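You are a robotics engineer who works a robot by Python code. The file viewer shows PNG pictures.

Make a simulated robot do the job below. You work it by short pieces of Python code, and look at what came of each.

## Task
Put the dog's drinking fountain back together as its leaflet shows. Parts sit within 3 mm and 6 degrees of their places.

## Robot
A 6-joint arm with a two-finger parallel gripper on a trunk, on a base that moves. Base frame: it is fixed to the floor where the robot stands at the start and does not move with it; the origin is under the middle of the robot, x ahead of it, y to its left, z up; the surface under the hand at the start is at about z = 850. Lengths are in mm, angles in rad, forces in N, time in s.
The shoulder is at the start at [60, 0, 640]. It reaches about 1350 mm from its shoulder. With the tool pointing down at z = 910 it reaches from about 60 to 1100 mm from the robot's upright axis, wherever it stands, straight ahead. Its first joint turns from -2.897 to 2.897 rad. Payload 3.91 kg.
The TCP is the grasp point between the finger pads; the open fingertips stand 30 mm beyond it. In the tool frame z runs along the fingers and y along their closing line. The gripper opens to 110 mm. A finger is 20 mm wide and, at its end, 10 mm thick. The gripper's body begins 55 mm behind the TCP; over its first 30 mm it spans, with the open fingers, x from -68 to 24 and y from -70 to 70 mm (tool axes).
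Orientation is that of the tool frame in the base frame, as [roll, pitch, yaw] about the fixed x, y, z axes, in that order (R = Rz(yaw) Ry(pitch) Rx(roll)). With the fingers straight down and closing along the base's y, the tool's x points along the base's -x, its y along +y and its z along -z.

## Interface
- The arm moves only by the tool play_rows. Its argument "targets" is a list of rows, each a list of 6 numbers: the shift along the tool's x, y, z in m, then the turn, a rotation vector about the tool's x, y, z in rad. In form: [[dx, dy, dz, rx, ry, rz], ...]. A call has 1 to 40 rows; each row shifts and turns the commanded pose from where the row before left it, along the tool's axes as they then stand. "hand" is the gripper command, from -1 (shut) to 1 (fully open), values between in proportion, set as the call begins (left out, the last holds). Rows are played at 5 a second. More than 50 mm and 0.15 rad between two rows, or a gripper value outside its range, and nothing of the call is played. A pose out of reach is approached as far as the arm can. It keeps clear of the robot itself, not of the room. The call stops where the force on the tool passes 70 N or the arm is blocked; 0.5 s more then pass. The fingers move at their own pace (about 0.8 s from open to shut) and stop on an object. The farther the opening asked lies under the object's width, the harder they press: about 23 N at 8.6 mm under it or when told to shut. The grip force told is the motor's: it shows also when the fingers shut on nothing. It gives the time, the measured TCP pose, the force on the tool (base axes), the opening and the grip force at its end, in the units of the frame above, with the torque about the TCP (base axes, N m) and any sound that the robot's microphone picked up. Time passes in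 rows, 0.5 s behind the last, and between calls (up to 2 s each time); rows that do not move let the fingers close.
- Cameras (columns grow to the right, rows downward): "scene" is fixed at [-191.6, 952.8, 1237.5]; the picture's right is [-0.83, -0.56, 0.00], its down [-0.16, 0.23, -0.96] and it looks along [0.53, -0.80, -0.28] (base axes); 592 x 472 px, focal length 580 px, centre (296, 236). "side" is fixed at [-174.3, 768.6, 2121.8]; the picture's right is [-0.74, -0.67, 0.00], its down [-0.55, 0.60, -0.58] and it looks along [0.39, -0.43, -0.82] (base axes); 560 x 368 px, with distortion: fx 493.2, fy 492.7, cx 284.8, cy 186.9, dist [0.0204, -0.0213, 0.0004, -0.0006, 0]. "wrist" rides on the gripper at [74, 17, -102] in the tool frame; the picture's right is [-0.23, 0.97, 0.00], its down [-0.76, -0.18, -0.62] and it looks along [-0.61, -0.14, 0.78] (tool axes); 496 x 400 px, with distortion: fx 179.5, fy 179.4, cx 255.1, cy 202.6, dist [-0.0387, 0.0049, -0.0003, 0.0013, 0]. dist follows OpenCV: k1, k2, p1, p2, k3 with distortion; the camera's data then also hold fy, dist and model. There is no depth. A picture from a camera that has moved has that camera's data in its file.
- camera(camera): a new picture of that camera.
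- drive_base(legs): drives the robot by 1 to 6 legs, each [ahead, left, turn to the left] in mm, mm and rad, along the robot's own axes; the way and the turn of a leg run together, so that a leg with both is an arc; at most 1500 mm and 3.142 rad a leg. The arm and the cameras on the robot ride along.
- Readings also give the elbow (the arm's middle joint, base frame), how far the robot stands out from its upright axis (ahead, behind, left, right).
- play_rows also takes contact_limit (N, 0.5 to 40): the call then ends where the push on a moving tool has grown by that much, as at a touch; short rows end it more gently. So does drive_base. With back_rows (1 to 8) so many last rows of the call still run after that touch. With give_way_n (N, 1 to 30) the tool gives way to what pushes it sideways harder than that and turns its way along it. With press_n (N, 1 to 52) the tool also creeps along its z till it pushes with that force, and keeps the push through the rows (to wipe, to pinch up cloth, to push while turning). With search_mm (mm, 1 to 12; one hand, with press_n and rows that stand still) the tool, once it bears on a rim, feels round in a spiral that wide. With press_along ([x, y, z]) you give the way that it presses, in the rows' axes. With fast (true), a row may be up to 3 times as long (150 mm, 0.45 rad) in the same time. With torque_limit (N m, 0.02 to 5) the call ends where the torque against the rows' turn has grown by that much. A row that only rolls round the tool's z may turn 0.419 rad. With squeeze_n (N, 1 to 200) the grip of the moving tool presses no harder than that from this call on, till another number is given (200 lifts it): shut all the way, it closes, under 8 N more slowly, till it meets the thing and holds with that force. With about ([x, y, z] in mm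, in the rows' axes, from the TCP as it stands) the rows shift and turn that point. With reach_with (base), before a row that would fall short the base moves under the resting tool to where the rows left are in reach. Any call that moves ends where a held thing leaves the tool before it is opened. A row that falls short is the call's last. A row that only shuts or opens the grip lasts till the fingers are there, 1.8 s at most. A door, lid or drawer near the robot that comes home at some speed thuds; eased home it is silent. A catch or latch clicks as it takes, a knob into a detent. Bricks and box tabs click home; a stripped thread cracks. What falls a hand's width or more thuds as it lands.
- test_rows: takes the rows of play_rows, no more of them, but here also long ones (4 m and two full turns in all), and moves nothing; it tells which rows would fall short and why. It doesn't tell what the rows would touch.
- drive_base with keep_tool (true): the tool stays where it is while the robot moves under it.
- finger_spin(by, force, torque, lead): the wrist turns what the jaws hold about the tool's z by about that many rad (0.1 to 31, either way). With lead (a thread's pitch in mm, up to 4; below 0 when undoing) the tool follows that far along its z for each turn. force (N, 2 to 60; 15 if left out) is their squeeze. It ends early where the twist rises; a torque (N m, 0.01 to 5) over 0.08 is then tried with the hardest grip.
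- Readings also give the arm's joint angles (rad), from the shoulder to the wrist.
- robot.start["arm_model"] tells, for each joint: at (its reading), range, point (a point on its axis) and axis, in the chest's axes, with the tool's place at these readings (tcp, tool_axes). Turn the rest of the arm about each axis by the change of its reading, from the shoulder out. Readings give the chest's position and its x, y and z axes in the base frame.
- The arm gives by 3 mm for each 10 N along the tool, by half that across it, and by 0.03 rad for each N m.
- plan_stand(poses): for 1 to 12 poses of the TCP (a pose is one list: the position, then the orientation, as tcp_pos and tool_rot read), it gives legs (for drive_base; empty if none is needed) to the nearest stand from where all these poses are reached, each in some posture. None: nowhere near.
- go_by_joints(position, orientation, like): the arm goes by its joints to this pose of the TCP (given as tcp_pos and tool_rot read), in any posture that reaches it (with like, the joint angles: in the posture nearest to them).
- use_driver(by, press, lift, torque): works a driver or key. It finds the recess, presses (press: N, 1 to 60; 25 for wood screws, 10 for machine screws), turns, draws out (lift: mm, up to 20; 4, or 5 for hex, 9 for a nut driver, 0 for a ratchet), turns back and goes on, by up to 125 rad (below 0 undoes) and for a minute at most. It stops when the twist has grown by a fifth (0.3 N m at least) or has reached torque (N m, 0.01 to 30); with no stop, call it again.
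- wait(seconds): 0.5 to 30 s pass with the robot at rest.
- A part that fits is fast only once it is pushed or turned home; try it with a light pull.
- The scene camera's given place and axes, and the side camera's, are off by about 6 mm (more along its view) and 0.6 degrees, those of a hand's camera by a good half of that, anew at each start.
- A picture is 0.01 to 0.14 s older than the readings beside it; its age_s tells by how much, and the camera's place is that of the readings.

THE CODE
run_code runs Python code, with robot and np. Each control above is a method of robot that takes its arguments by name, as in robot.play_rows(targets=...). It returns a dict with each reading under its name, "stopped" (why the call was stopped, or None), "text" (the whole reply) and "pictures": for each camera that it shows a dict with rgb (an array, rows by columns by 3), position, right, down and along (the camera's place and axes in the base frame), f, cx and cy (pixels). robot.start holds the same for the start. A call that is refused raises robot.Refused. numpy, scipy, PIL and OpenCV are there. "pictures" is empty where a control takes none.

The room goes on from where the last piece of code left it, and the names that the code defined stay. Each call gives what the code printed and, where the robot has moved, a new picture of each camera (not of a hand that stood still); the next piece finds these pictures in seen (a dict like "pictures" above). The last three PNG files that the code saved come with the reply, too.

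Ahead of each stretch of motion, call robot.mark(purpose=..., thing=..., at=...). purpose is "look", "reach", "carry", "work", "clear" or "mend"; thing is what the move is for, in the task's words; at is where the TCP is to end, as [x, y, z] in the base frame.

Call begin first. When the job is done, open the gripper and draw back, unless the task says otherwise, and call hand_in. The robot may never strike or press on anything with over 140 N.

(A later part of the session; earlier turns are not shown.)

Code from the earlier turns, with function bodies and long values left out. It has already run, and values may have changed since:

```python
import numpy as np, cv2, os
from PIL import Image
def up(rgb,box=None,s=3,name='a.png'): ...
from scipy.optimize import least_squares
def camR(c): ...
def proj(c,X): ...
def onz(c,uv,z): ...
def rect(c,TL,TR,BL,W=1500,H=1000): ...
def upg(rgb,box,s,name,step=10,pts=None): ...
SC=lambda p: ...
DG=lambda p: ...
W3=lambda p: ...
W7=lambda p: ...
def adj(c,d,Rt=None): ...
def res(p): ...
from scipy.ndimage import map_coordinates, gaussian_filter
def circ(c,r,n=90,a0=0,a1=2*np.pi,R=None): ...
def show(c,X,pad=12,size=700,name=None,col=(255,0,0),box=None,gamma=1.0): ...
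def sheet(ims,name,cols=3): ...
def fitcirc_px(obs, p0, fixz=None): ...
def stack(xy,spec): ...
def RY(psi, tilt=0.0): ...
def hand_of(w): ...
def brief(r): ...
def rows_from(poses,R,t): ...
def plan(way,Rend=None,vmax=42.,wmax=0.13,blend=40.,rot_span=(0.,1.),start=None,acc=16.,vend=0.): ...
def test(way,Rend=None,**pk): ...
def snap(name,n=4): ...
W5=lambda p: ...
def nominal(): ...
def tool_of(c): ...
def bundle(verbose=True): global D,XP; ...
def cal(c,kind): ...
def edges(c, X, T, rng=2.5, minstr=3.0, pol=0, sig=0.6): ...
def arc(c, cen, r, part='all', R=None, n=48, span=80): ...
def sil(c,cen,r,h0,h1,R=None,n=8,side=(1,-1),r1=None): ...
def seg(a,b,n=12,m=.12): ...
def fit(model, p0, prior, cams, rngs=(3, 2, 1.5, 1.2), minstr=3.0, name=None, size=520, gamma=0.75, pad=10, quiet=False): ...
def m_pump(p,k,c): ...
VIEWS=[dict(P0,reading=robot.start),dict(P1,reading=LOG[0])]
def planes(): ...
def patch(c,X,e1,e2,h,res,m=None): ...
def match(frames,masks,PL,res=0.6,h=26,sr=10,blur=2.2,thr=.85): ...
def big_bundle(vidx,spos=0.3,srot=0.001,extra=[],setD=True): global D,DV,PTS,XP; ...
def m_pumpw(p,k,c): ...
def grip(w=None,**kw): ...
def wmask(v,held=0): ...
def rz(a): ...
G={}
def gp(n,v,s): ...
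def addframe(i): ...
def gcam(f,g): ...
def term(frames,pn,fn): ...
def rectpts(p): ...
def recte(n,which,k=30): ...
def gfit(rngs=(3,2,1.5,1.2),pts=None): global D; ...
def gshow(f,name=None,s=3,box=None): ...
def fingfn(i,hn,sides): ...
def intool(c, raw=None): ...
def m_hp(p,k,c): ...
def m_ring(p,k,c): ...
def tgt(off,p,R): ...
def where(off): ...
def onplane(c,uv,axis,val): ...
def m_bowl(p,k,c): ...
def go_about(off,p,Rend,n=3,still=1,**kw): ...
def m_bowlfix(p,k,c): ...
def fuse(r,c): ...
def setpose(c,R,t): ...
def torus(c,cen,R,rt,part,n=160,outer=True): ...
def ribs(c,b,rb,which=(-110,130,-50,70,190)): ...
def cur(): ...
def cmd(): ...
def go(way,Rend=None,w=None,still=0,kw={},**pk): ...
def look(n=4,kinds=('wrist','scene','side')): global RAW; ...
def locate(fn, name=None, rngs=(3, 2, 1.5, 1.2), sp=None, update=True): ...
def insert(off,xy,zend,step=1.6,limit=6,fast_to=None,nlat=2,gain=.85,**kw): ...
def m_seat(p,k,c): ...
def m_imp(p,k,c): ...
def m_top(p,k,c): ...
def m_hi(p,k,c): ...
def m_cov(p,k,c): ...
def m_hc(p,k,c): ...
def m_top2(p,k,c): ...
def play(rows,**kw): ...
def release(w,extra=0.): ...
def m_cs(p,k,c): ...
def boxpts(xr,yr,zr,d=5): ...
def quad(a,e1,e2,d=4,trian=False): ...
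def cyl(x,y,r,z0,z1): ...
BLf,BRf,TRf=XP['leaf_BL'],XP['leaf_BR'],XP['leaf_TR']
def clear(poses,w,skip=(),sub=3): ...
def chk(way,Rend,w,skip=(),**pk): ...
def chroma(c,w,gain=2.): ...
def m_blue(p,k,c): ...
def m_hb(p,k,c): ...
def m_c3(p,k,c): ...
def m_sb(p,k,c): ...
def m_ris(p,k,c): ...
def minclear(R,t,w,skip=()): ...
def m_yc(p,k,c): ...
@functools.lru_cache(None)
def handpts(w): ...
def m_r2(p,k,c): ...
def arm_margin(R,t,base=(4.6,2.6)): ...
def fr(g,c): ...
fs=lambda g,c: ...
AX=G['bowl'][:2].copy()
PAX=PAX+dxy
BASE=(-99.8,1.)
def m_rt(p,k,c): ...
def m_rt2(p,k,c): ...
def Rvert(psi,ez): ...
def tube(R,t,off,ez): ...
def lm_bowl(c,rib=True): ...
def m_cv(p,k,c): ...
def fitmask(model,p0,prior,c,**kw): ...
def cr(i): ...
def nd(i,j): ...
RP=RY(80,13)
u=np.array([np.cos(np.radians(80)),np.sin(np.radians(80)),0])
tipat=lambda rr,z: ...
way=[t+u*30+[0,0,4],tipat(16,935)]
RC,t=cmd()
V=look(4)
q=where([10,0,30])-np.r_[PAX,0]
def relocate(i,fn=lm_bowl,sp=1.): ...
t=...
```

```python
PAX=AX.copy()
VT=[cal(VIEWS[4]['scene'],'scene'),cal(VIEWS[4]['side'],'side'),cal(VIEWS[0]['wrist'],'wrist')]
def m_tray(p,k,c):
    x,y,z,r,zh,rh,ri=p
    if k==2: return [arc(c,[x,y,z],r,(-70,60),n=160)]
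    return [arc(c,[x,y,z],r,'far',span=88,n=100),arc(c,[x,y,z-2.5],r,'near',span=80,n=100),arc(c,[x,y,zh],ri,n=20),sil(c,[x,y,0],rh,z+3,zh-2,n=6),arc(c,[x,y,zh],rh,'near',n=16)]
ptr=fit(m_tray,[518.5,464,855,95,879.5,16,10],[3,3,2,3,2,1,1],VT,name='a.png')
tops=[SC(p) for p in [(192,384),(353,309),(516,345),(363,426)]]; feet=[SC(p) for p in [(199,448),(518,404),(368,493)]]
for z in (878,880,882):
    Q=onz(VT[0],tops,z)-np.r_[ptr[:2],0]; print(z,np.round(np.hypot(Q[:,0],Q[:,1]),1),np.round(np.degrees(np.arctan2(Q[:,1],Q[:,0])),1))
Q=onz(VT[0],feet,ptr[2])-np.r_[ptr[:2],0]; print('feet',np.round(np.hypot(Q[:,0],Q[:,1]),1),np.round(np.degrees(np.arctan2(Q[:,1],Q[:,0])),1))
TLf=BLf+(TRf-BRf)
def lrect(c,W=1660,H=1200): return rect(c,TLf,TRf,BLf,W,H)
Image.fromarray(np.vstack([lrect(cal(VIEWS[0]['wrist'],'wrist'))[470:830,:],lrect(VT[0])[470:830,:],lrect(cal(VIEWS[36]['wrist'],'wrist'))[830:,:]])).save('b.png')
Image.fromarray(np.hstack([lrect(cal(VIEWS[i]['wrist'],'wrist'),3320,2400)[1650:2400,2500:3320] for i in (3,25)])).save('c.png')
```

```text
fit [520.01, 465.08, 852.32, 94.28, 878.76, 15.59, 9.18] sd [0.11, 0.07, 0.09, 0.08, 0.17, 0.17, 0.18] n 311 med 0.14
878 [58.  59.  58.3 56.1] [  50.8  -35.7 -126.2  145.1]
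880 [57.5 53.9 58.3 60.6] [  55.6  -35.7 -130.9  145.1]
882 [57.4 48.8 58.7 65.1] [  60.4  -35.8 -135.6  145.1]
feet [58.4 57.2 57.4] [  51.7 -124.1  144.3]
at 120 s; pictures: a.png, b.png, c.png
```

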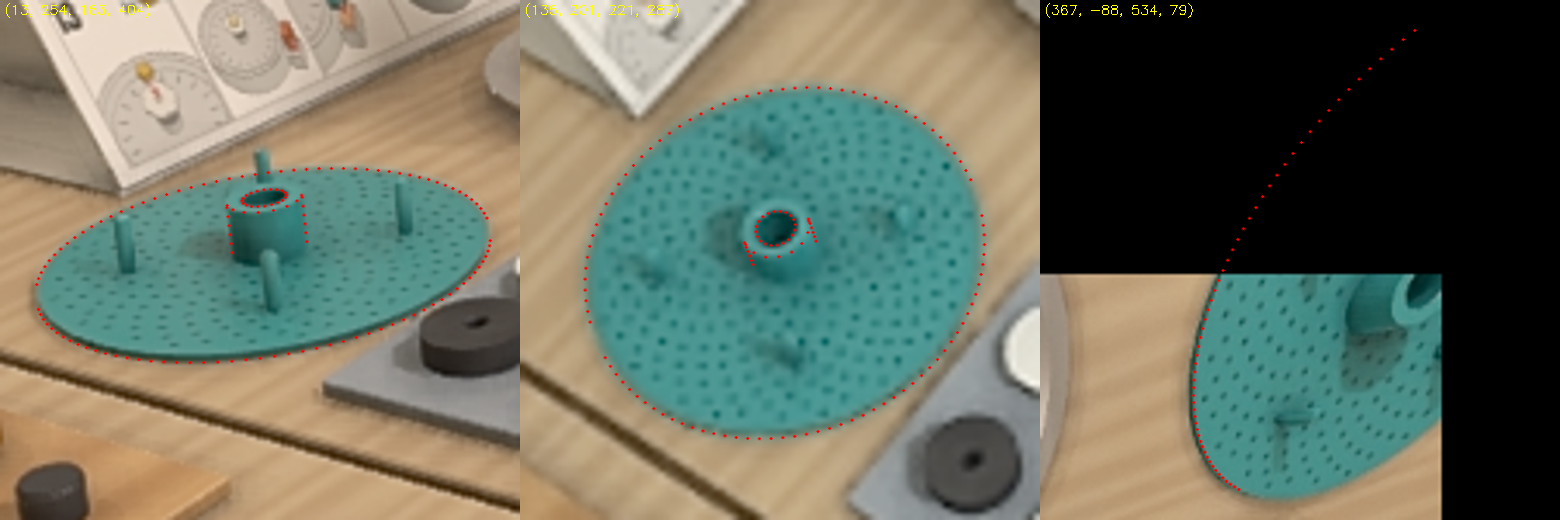

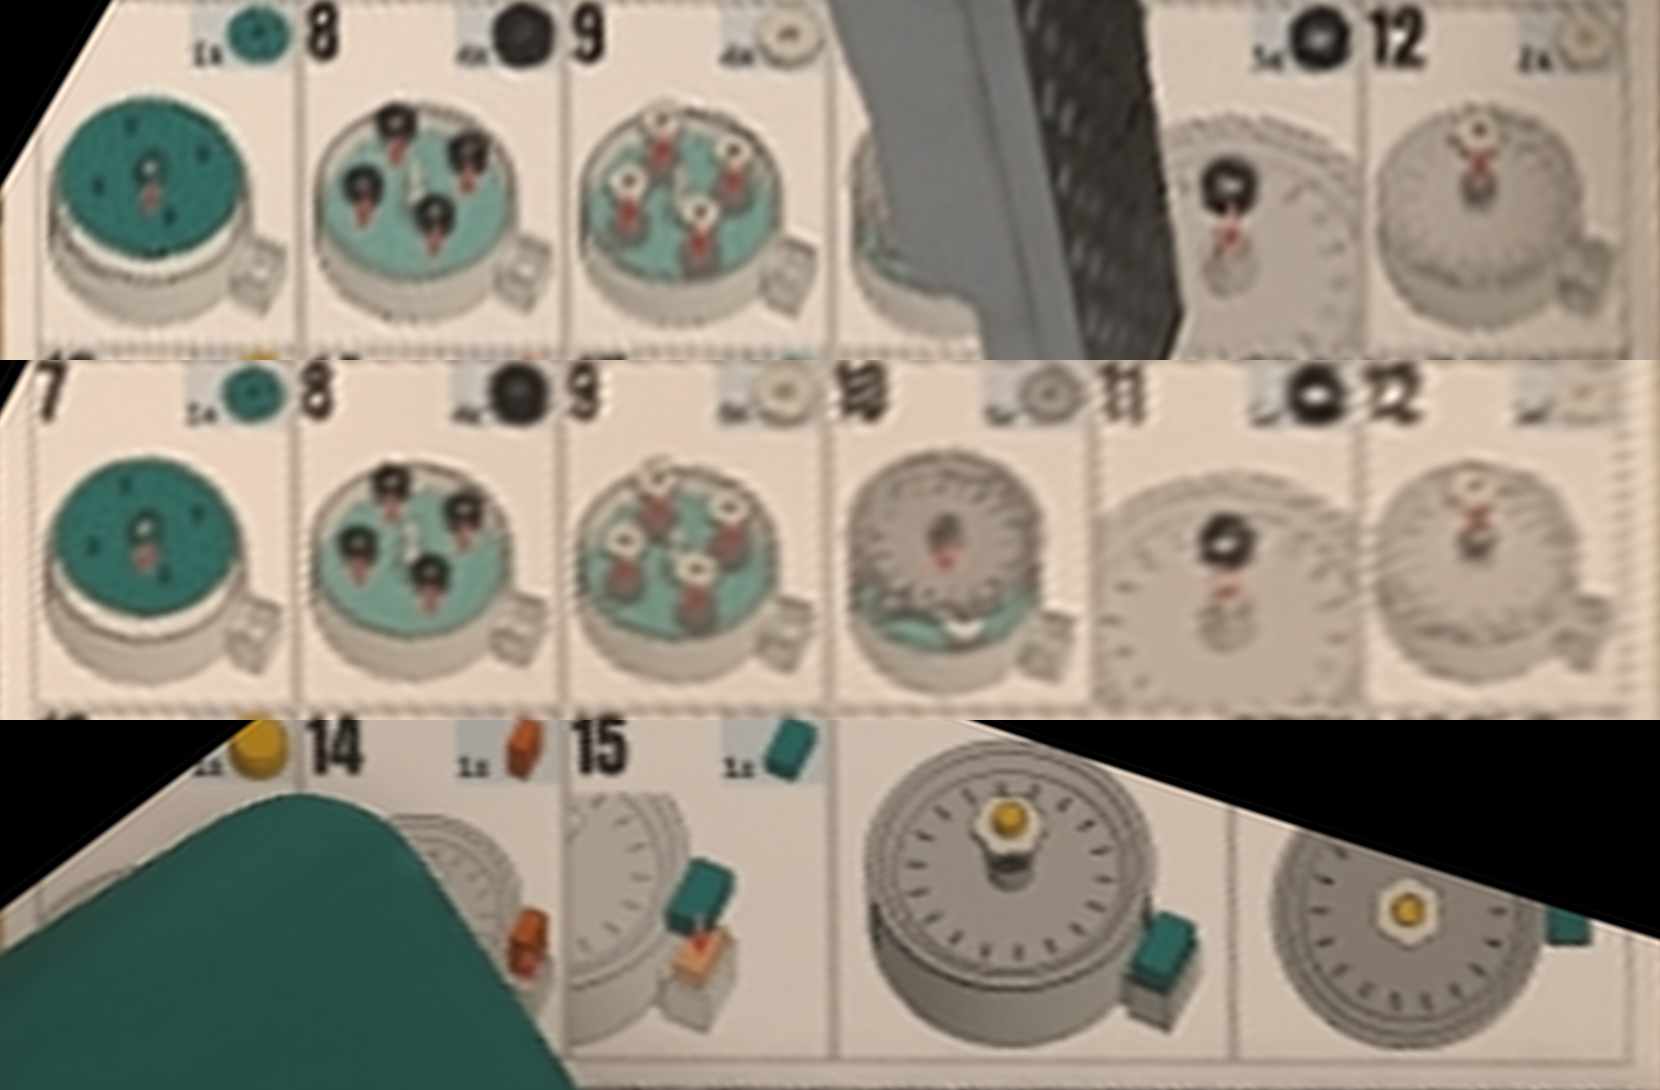

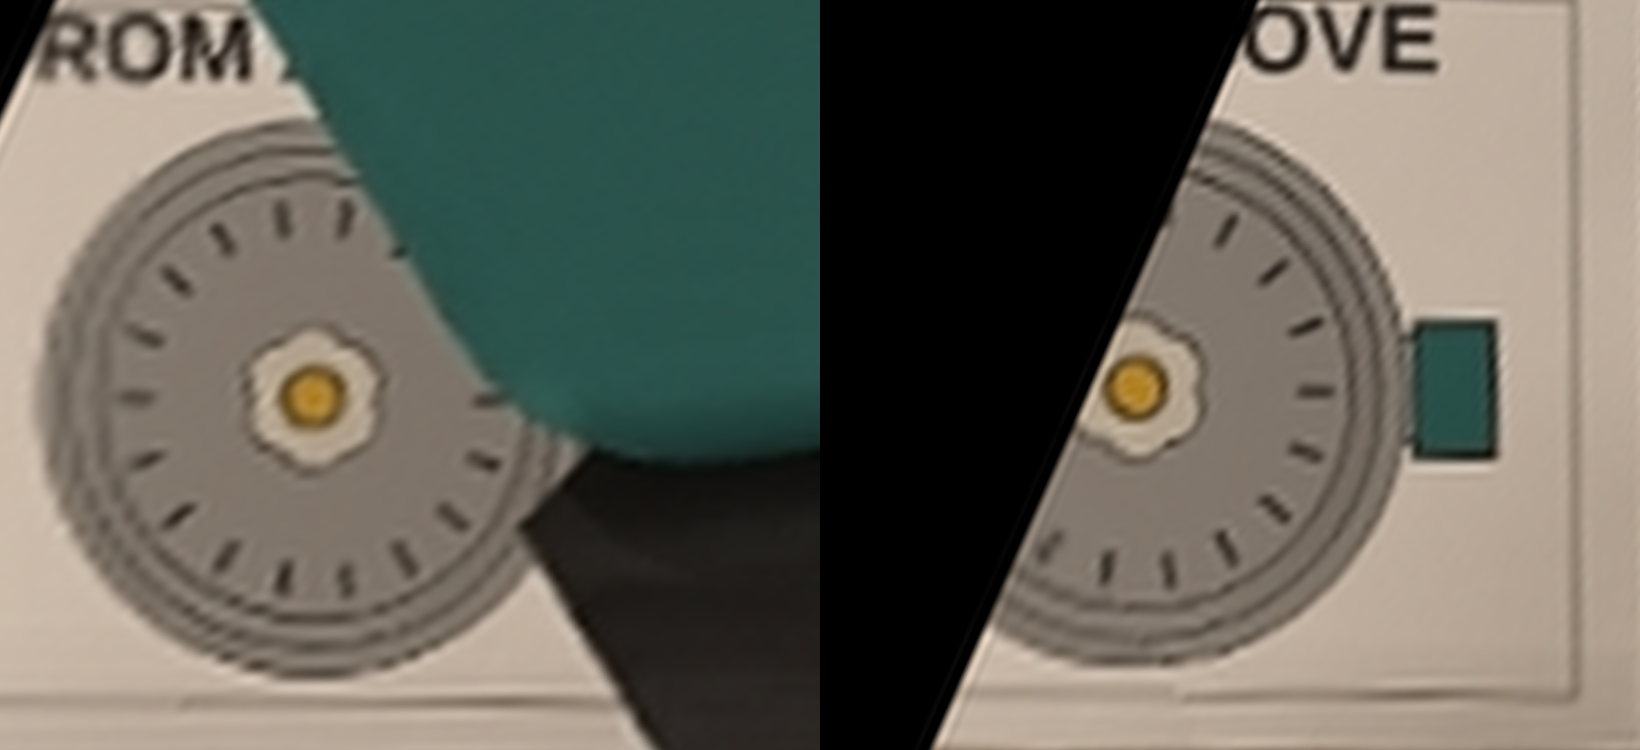

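```python
cw,cs,cd=look(4)
up(cs['rgb'],None,2.5,'scene.png'); up(cd['rgb'],None,2.7,'side.png')
print({k:np.round(v,2).tolist() if not isinstance(v,dict) else v for k,v in G.items() if k in ('discdim','lid','bowl','ribs','riser','seal','fing','fing4','ring','cover','pump') or k.startswith('disc')})
```

```text
view 53 tool [284.96 234.72 929.28] yaw 79.97 z-axis [-0.0412 -0.2208 -0.9745]
{'discdim': [21.98, 4.5, 869.87, 867.04], 'disc0': [382.91, 417.93], 'disc1': [368.64, 481.97], 'disc2': [311.48, 410.14], 'disc3': [305.49, 479.3], 'disc4': [243.58, 385.54], 'disc5': [228.29, 452.29], 'disc6': [175.51, 373.35], 'disc7': [162.48, 439.76], 'pump': [662.99, -111.54, 884.65, 14.21, 19.69, 880.94], 'cover': [615.59, -88.73, 873.67, 19.71, 885.07, 5.82], 'lid': [526.33, 187.16, 858.27, 108.05], 'bowl': [279.47, 207.51, 940.93, 102.54, 2.4], 'fing': [55.26, 9.66, 29.88], 'fing4': [19.85], 'ribs': [9.34, 84.23, 2.84, 902.46], 'ring': [862.5, 24.4, 21.2], 'riser': [849.99, -165.43, 952.08, 6.47, 8.57, 920.01], 'seal': [527.4, -189.35, 869.19, 17.7, 7.0]}
at 120 s; pictures: scene.png, side.png
```

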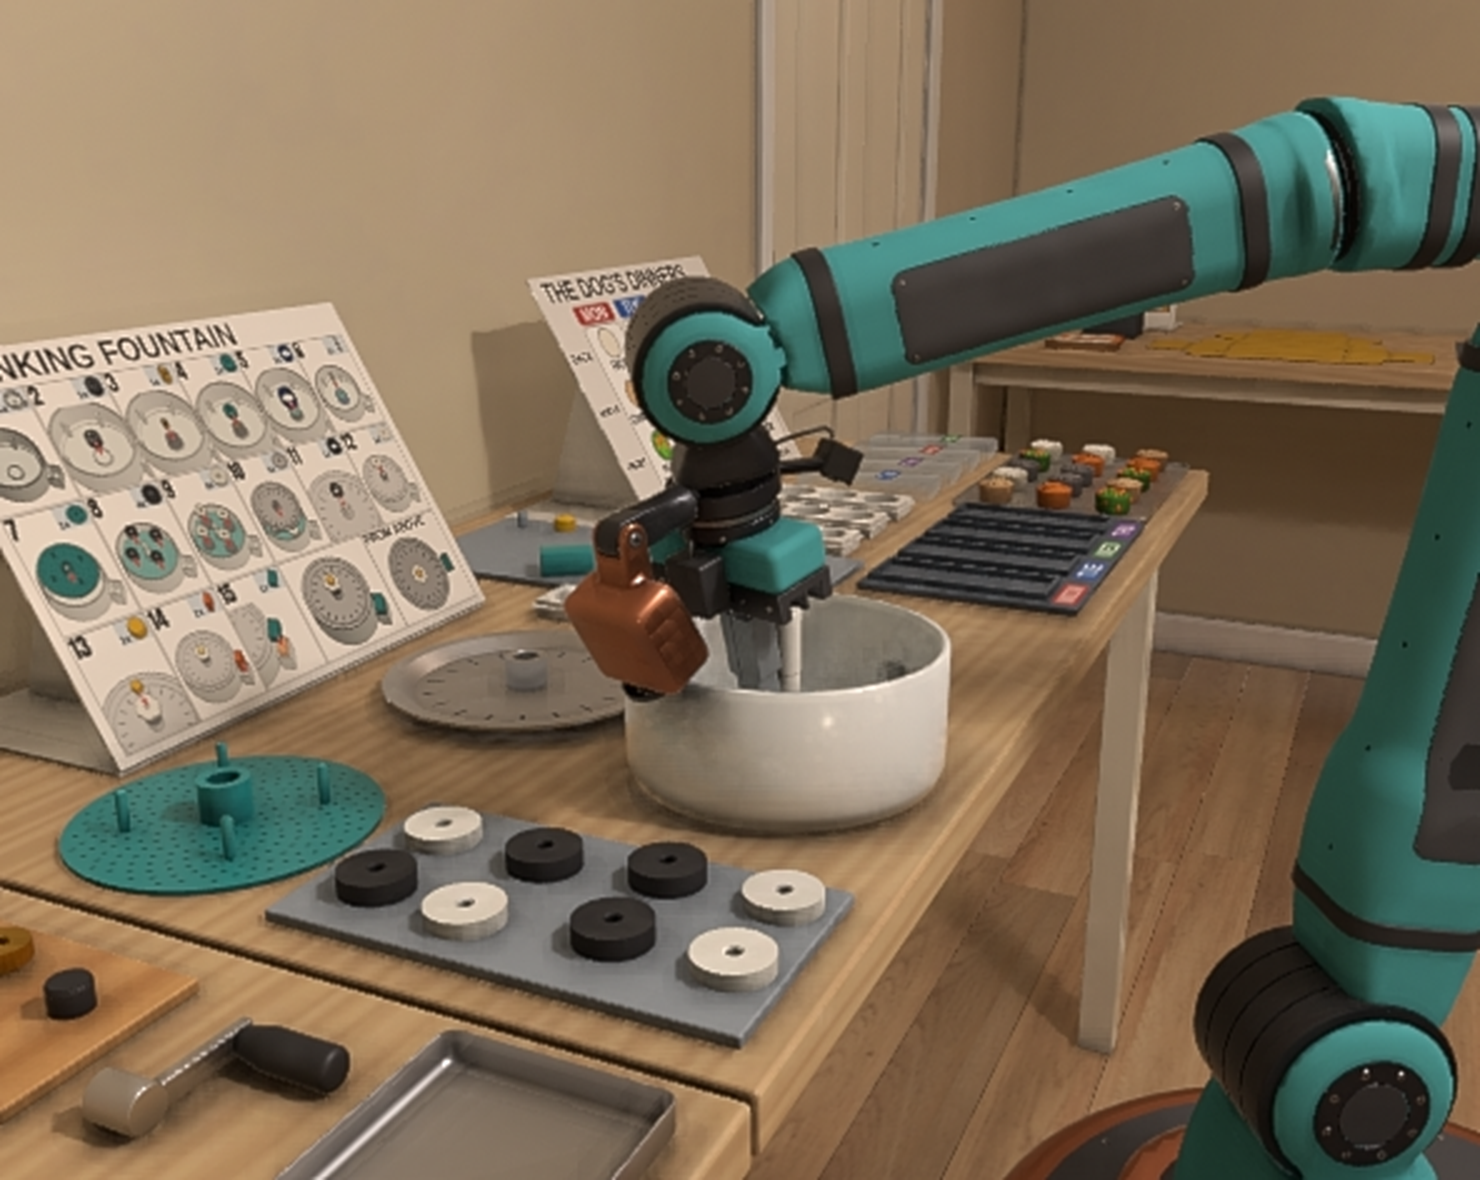

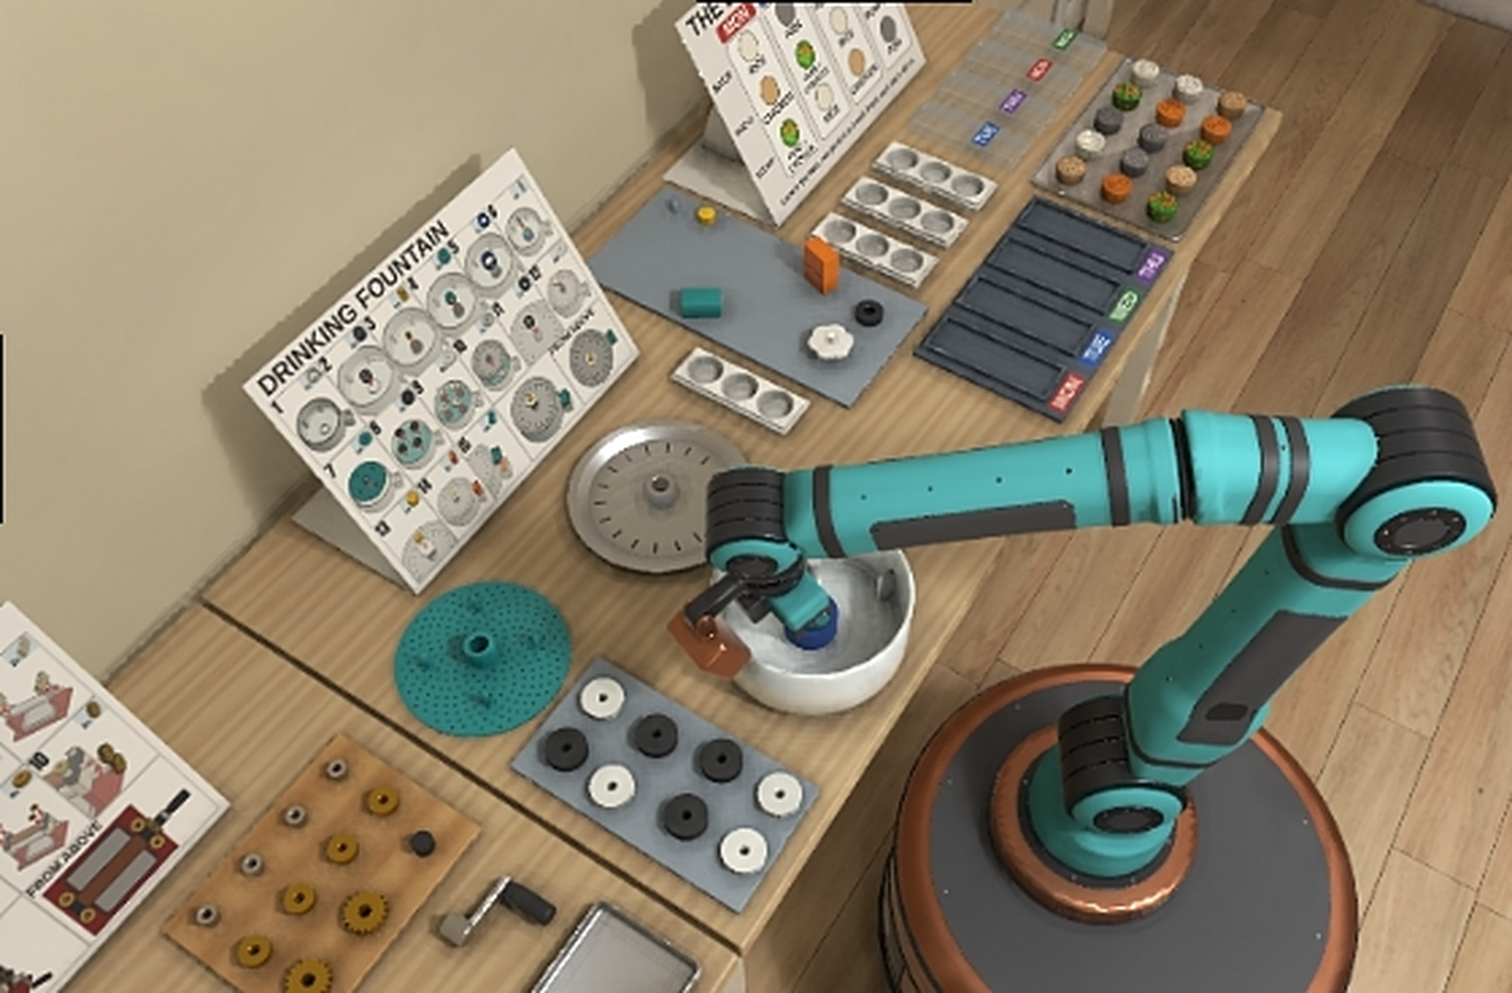

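```python
R,t=cur(); uu=np.array([np.cos(np.radians(80)),np.sin(np.radians(80)),0])
TRAY=np.array([520.0,465.1])
way=[t+uu*8+[0,0,30], t+uu*22+[0,0,95], [400,350,1035],[TRAY[0],TRAY[1],985],[TRAY[0],TRAY[1],935]]
chk(way,RY(80,0),46,rot_span=(.1,.8))
for R_,t_ in plan(way,RY(80,0),start=cmd(),rot_span=(.1,.8)): print(np.round(t_),minclear(R_,t_,46))
print(arm_margin(RY(80,0),np.r_[TRAY,899],BASE))
up(cw['rgb'],None,3,'w.png')
```

```text
13 rows; every row is in reach {'bowl': (22, 'housing', [285, 238, 940]), 'tube': (12, 'body', [285, 238, 940]), 'sleeve': (18, 'fing', [285, 238, 940])}
[285. 238. 940.] {'bowl': (22, 'housing'), 'tube': (12, 'body'), 'sleeve': (18, 'fing')}
[287. 244. 966.] {'bowl': (45, 'fing'), 'tube': (22, 'fing'), 'sleeve': (45, 'fing')}
[ 290.  254. 1005.] {'bowl': (49, 'fing'), 'tube': (32, 'fing')}
[ 314.  277. 1026.] {'bowl': (53, 'fing'), 'tube': (54, 'fing')}
[ 345.  304. 1030.] {'bowl': (56, 'fing')}
[ 377.  330. 1033.] {'bowl': (66, 'fing')}
[ 407.  358. 1030.] {}
[ 436.  385. 1020.] {}
[ 465.  412. 1008.] {}
[493. 440. 996.] {}
[516. 462. 972.] {}
[520. 465. 946.] {}
[520. 465. 935.] {}
(0.253, 106.9)
at 120 s; pictures: scene, wrist, side, w.png
```

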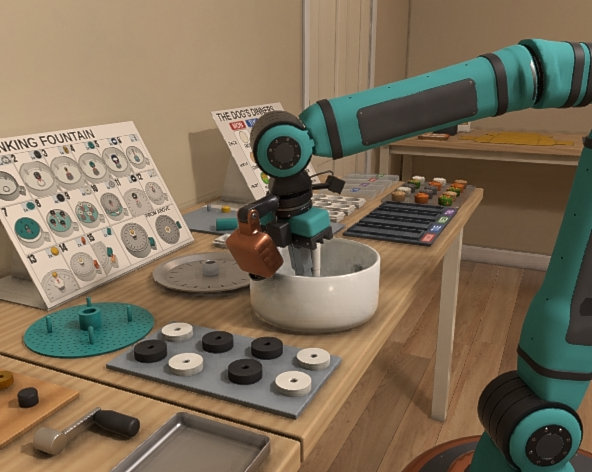

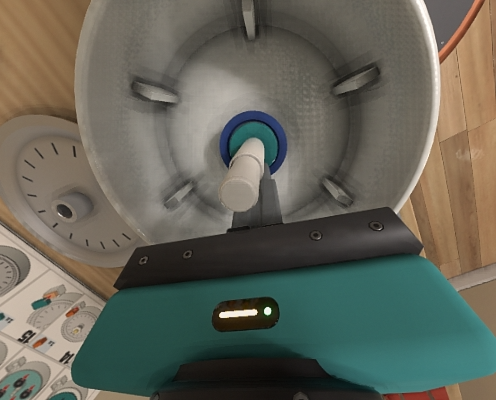

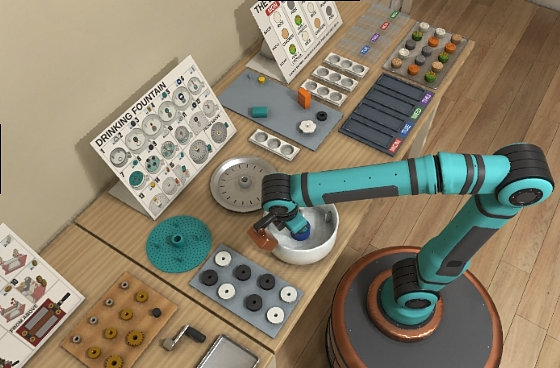

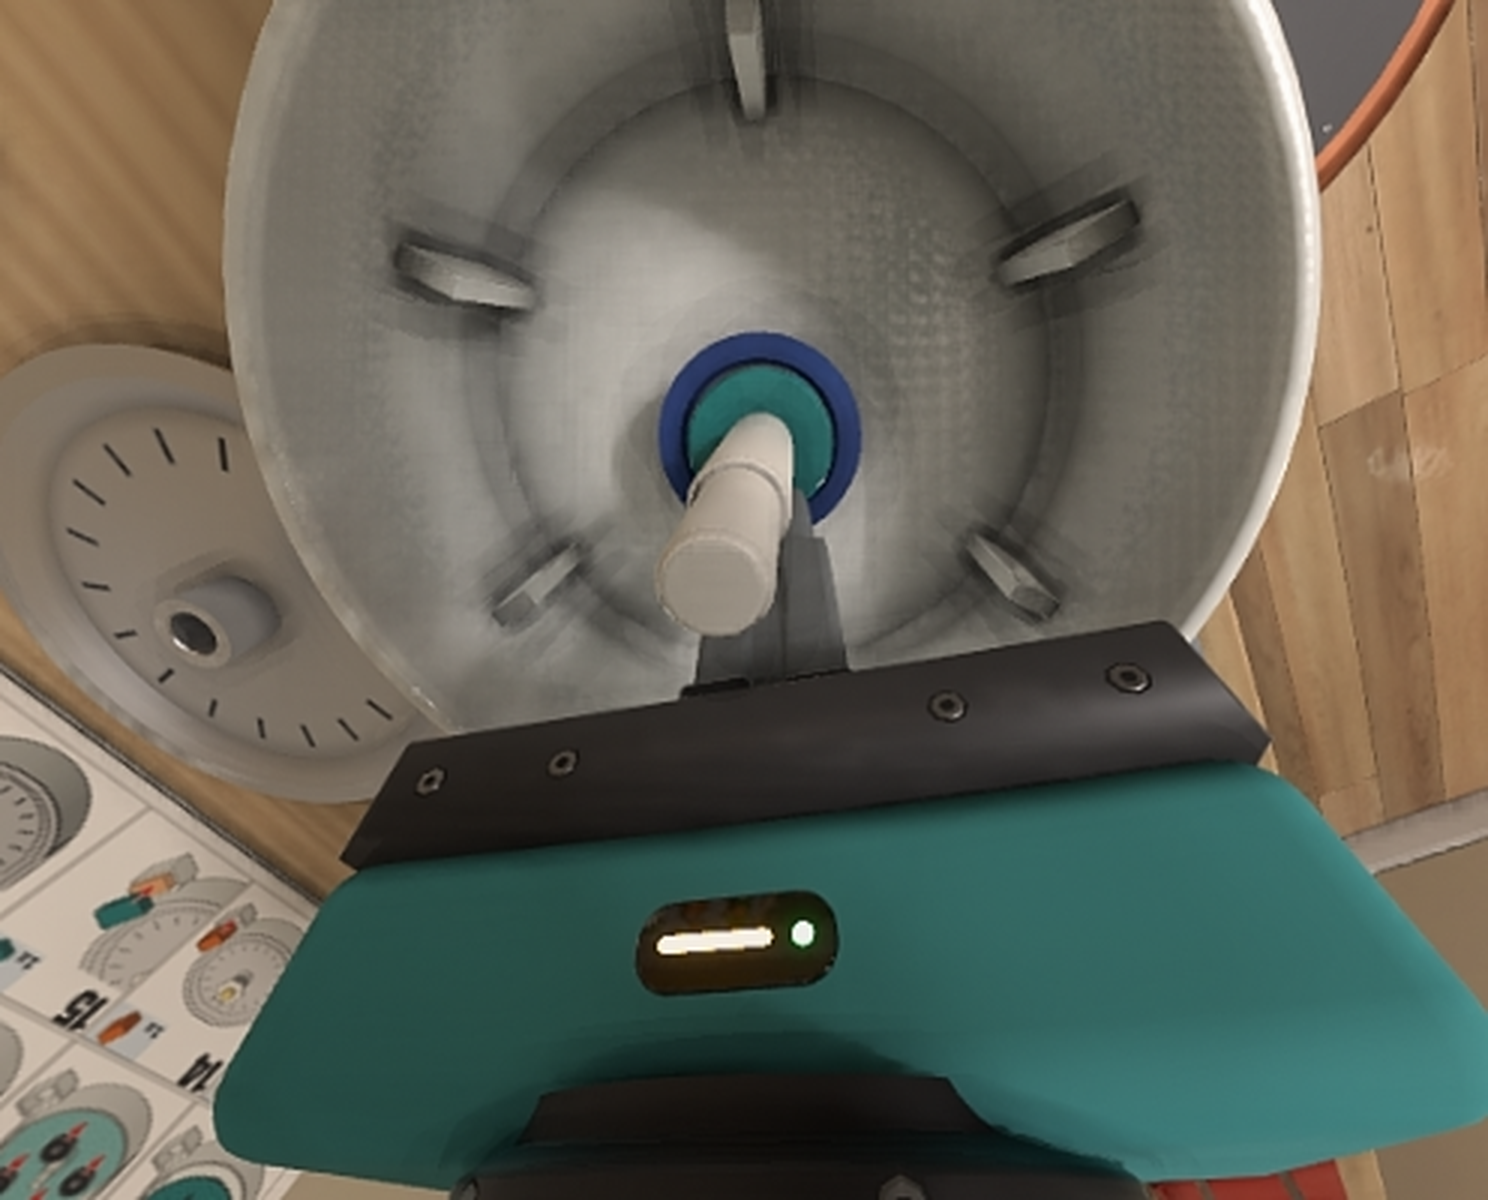

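```python
robot.mark(purpose='reach',thing='filter tray',at=[520,465,899])
r=go(way,RY(80,0),w=46,rot_span=(.1,.8))
cw,cs,cd=look(4)
up(cw['rgb'],None,3,'w.png')
```

```text
t 123.4 pos [518.3, 465.1, 934.2] rot [3.141, -0.002, -1.745] F [-0.2, -0.2, -0.2] M [0.03, -0.04, 0.01] w 45.9 gf 0.0 stop None
    ["joints allow a turn about the tool's z of: [3.665, -2.269]", 'stops so far: 1']
    est [518.26 464.6  933.77] innov [-1.8 -0.5 -1.3] rot err mrad [-1.1  2.   1. ]
view 54 tool [518.26 464.6  933.77] yaw 79.94 z-axis [-0.0014 -0.0018 -1.    ]
at 123 s; pictures: scene, wrist, side, w.png
```

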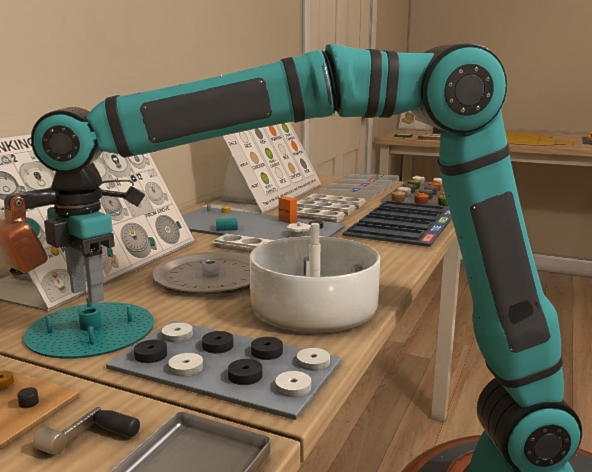

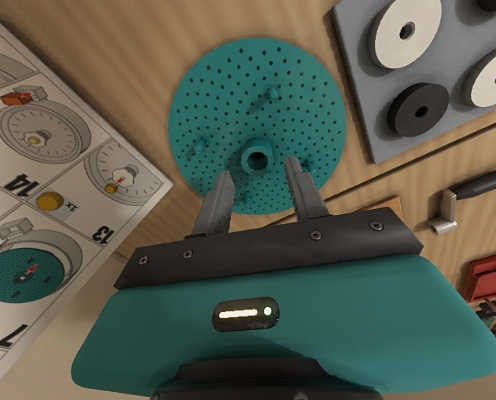

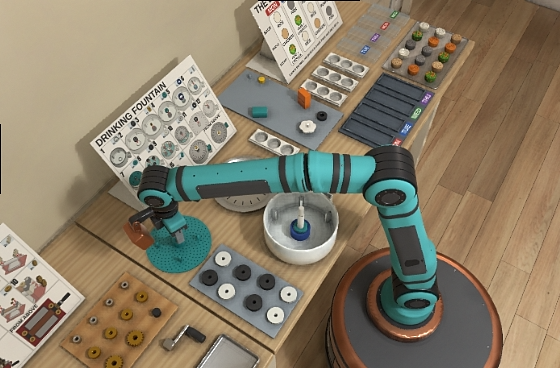

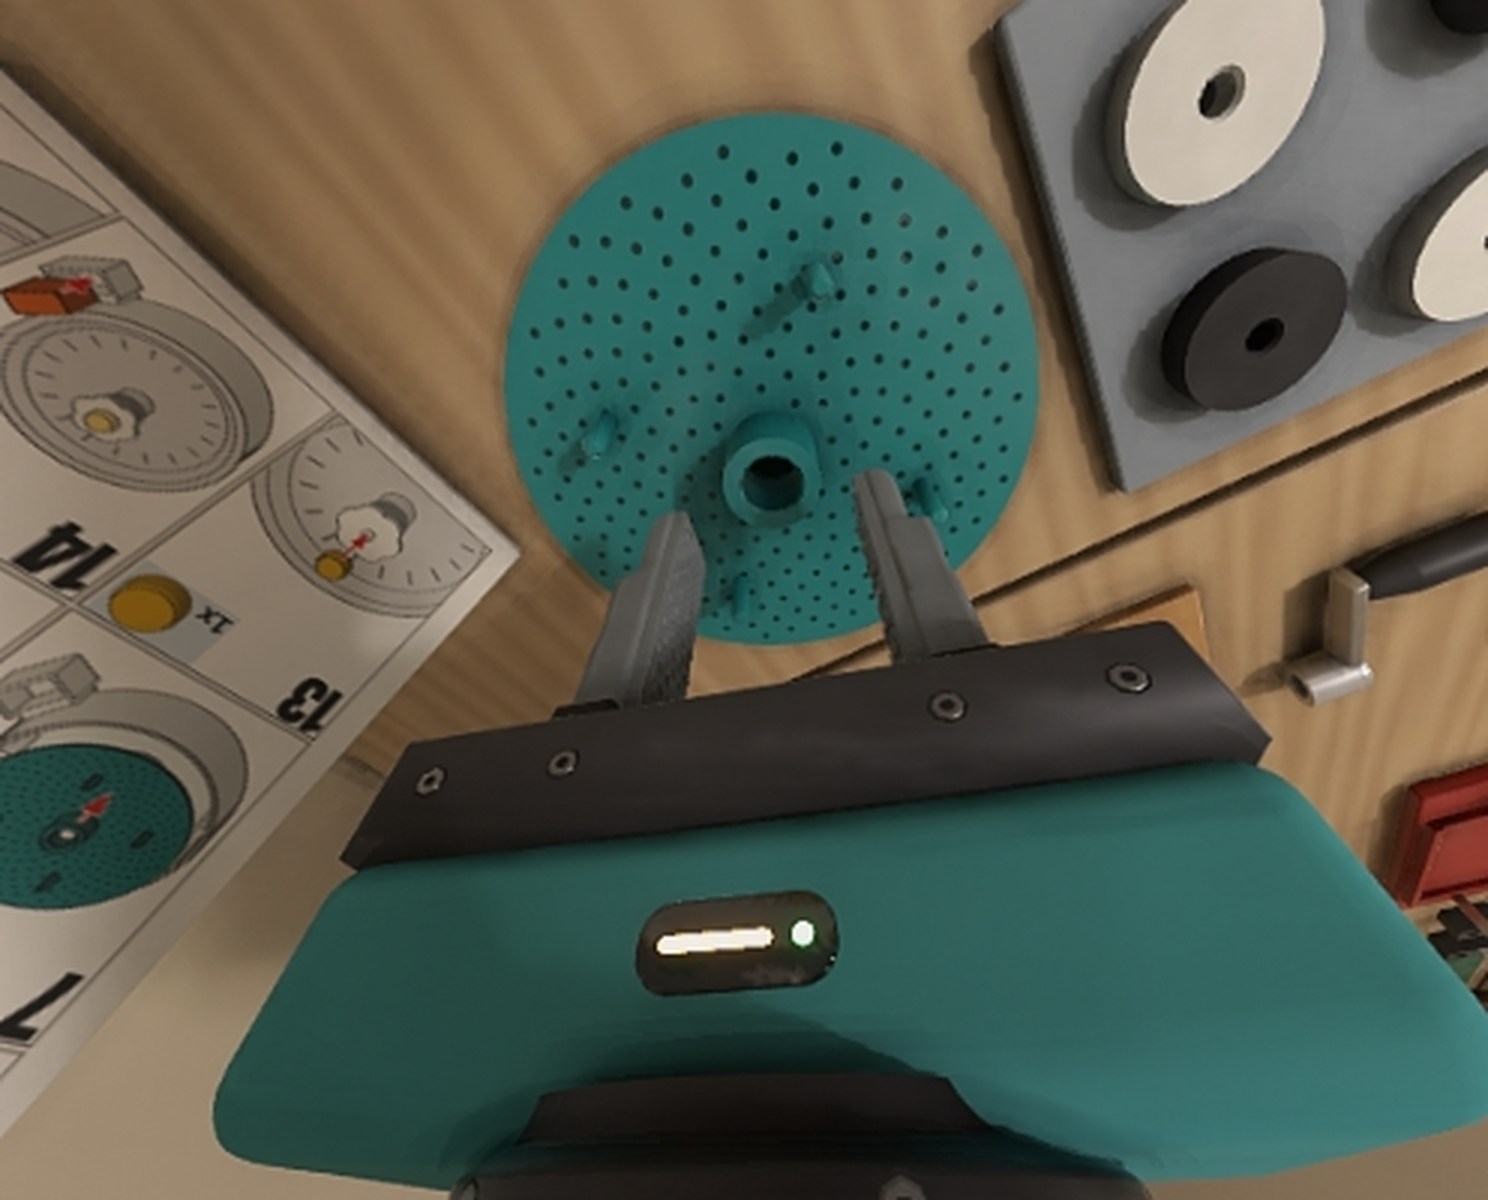

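```python
def mtray(p,k,c):
    x,y,zt,r,zh,ro,ri,a,rp,pr=p
    L=[arc(c,[x,y,zt],r,'all',n=120),arc(c,[x,y,zh],ro,'all',n=40),arc(c,[x,y,zh],ri,'all',n=30),sil(c,[x,y,0],ro,zt+3,zh-2)]
    for j in range(4):
        an=np.radians(a+90*j); L.append(sil(c,[x+rp*np.cos(an),y+rp*np.sin(an),0],pr,zt+4,zh-5,n=6))
    return L
cws=dict(cw)
p=fitmask(mtray,[520,465.1,855,94.3,878.8,15.6,10,54,58,3.5],[3,3,.7,1,2,1,1.5,4,2,.5],cw,name='a.png',size=1200,minstr=2.,rngs=(3,2,1.5,1.2))
G['tray0']=p
up(cw['rgb'],(170,60,340,220),7,'w.png')
```

```text
fit [518.67, 464.34, 854.74, 92.66, 879.85, 15.76, 9.79, 54.72, 57.83, 3.36] sd [0.13, 0.32, 0.82, 0.41, 0.74, 0.09, 0.11, 0.25, 0.35, 0.09] n 220 med 0.12
at 123 s; pictures: a.png, w.png
```

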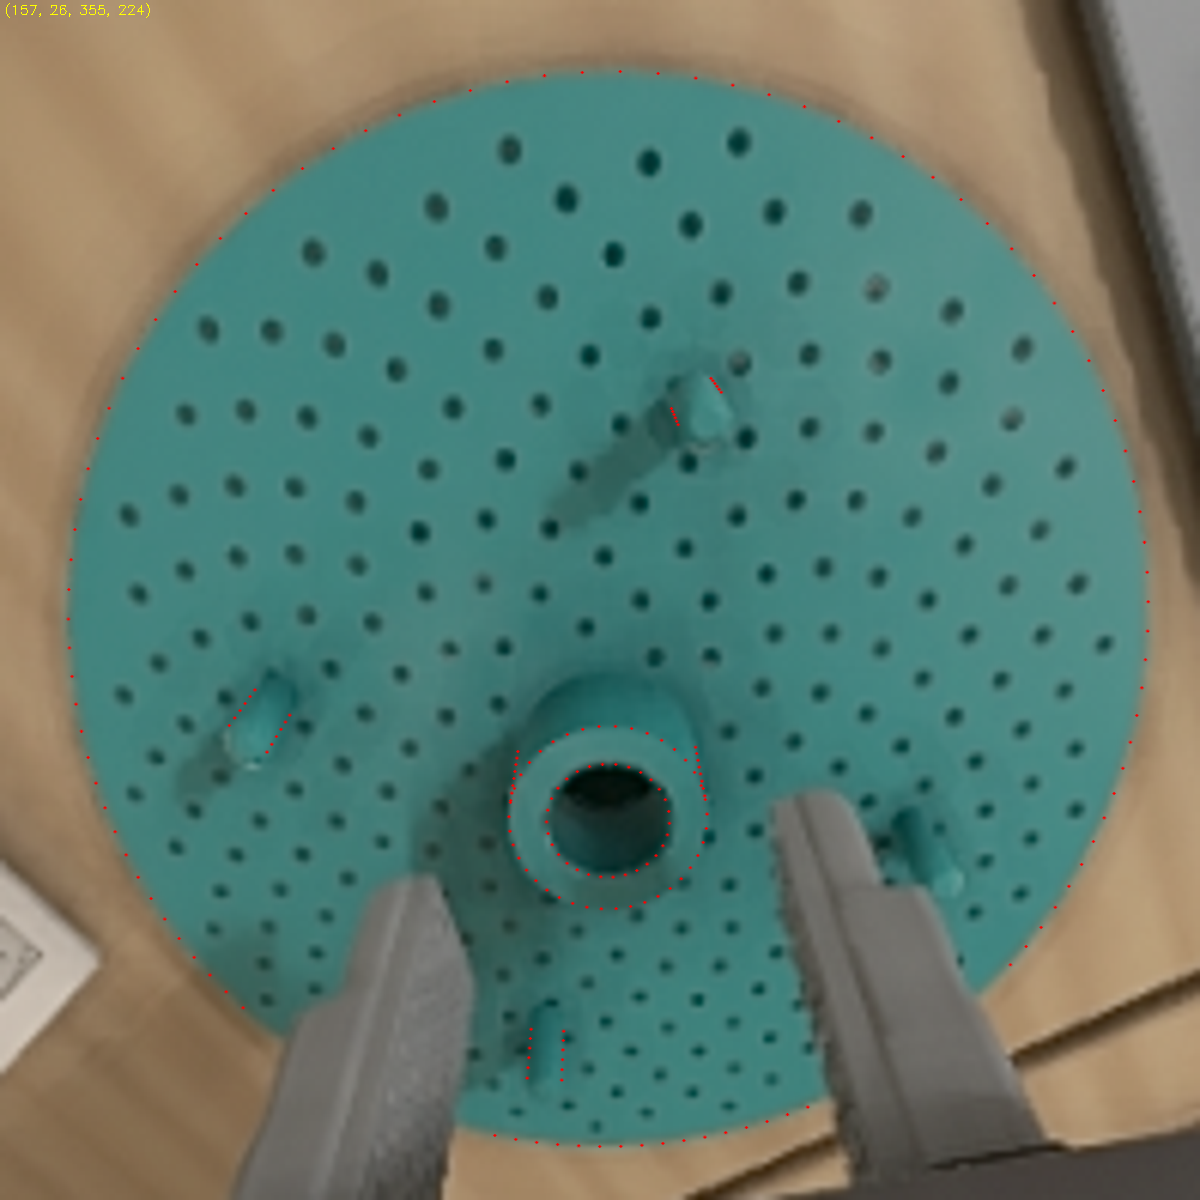

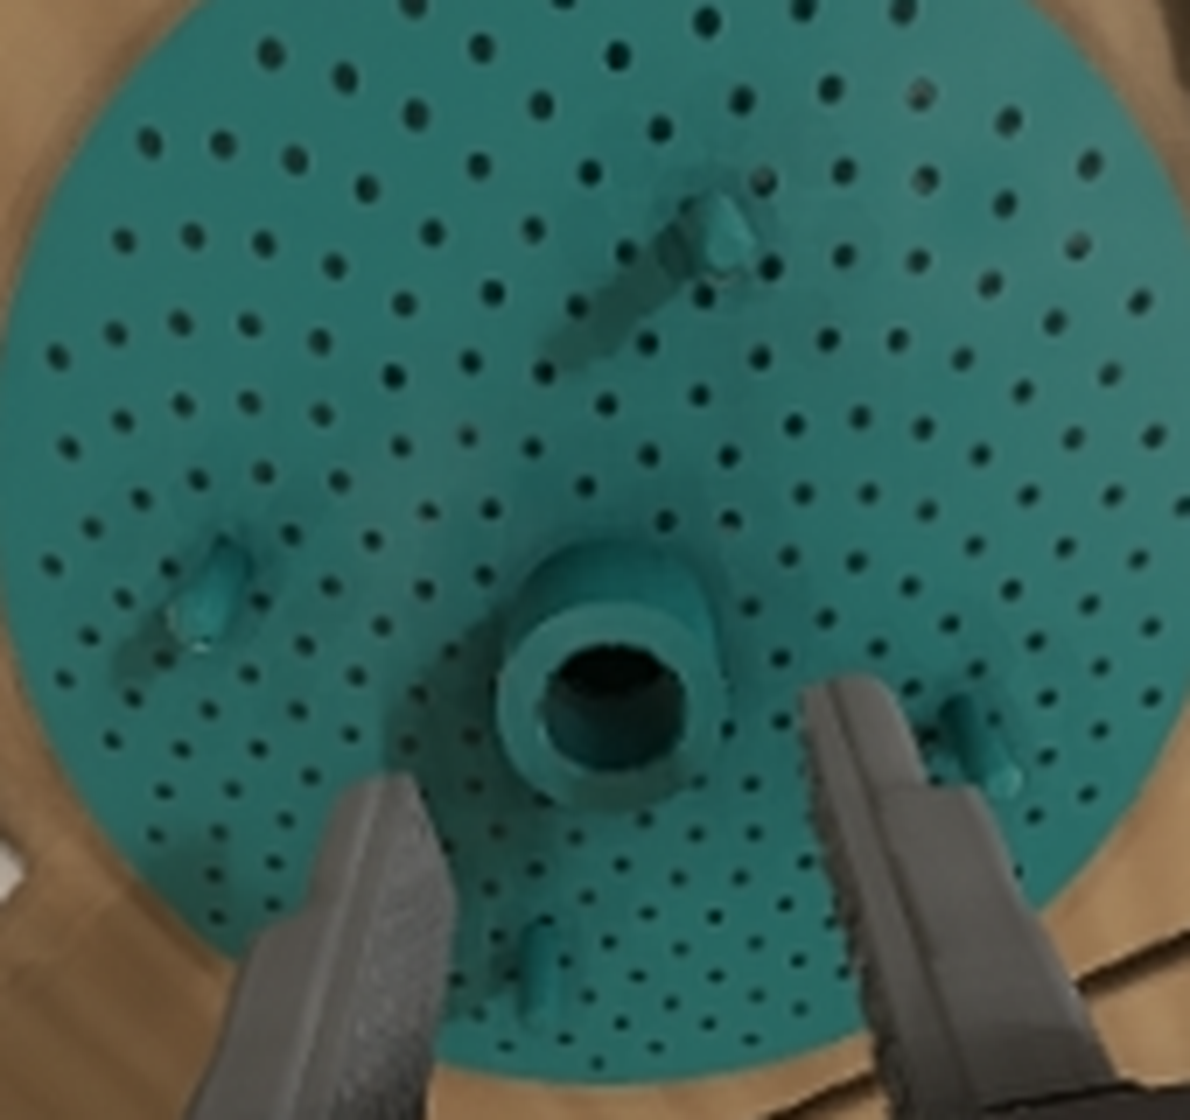

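```python
r=go([[p[0],p[1],898.9]],RY(80,0),vmax=16,acc=9)
r=grip()
cw,cs,cd=look(4)
ct=intool(cw)
p2=fitmask(mtray,p,[2,2,.7,.3,.7,.2,.2,2,.3,.1],cw,name='a.png',size=1000,minstr=2.,rngs=(3,2,1.5,1.2))
R,t=cur(); print('hub top in tool',R.T@(np.r_[p2[:2],p2[4]]-t))
```

```text
t 124.5 pos [518.5, 466.0, 899.0] rot [3.141, -0.002, -1.745] F [0.4, -0.8, -0.8] M [-0.01, 0.03, 0.0] w 45.9 gf 0.1 stop None
    ["joints allow a turn about the tool's z of: [3.665, -2.269]", 'stops so far: 1']
    est [518.2  464.85 899.04] innov [-0.7  0.8  0.2] rot err mrad [-0.7  2.6 -0. ]
t 125.6 pos [519.0, 466.0, 898.7] rot [3.141, -0.003, -1.745] F [-0.6, -0.2, 2.1] M [-0.01, 0.29, 0.01] w 31.4 gf 23.0 stop None
    ['mean force: [-0.26, 0.07, 0.53]', "joints allow a turn about the tool's z of: [3.665, -2.269]", 'stops so far: 1']
    est [518.28 464.96 898.96] innov [ 0.2  0.3 -0.2] rot err mrad [-0.8  3.4 -0. ]
view 55 tool [518.28 464.96 898.96] yaw 80.0 z-axis [-0.0013 -0.0029 -1.    ]
fit [518.09, 464.62, 854.54, 92.62, 879.81, 15.82, 9.92, 54.51, 57.33, 3.46] sd [0.08, 0.18, 0.38, 0.23, 0.33, 0.09, 0.1, 0.09, 0.17, 0.05] n 179 med 0.12
hub top in tool [ 0.30760224  0.10582342 19.14809759]
at 126 s; pictures: scene, wrist, side, a.png
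```

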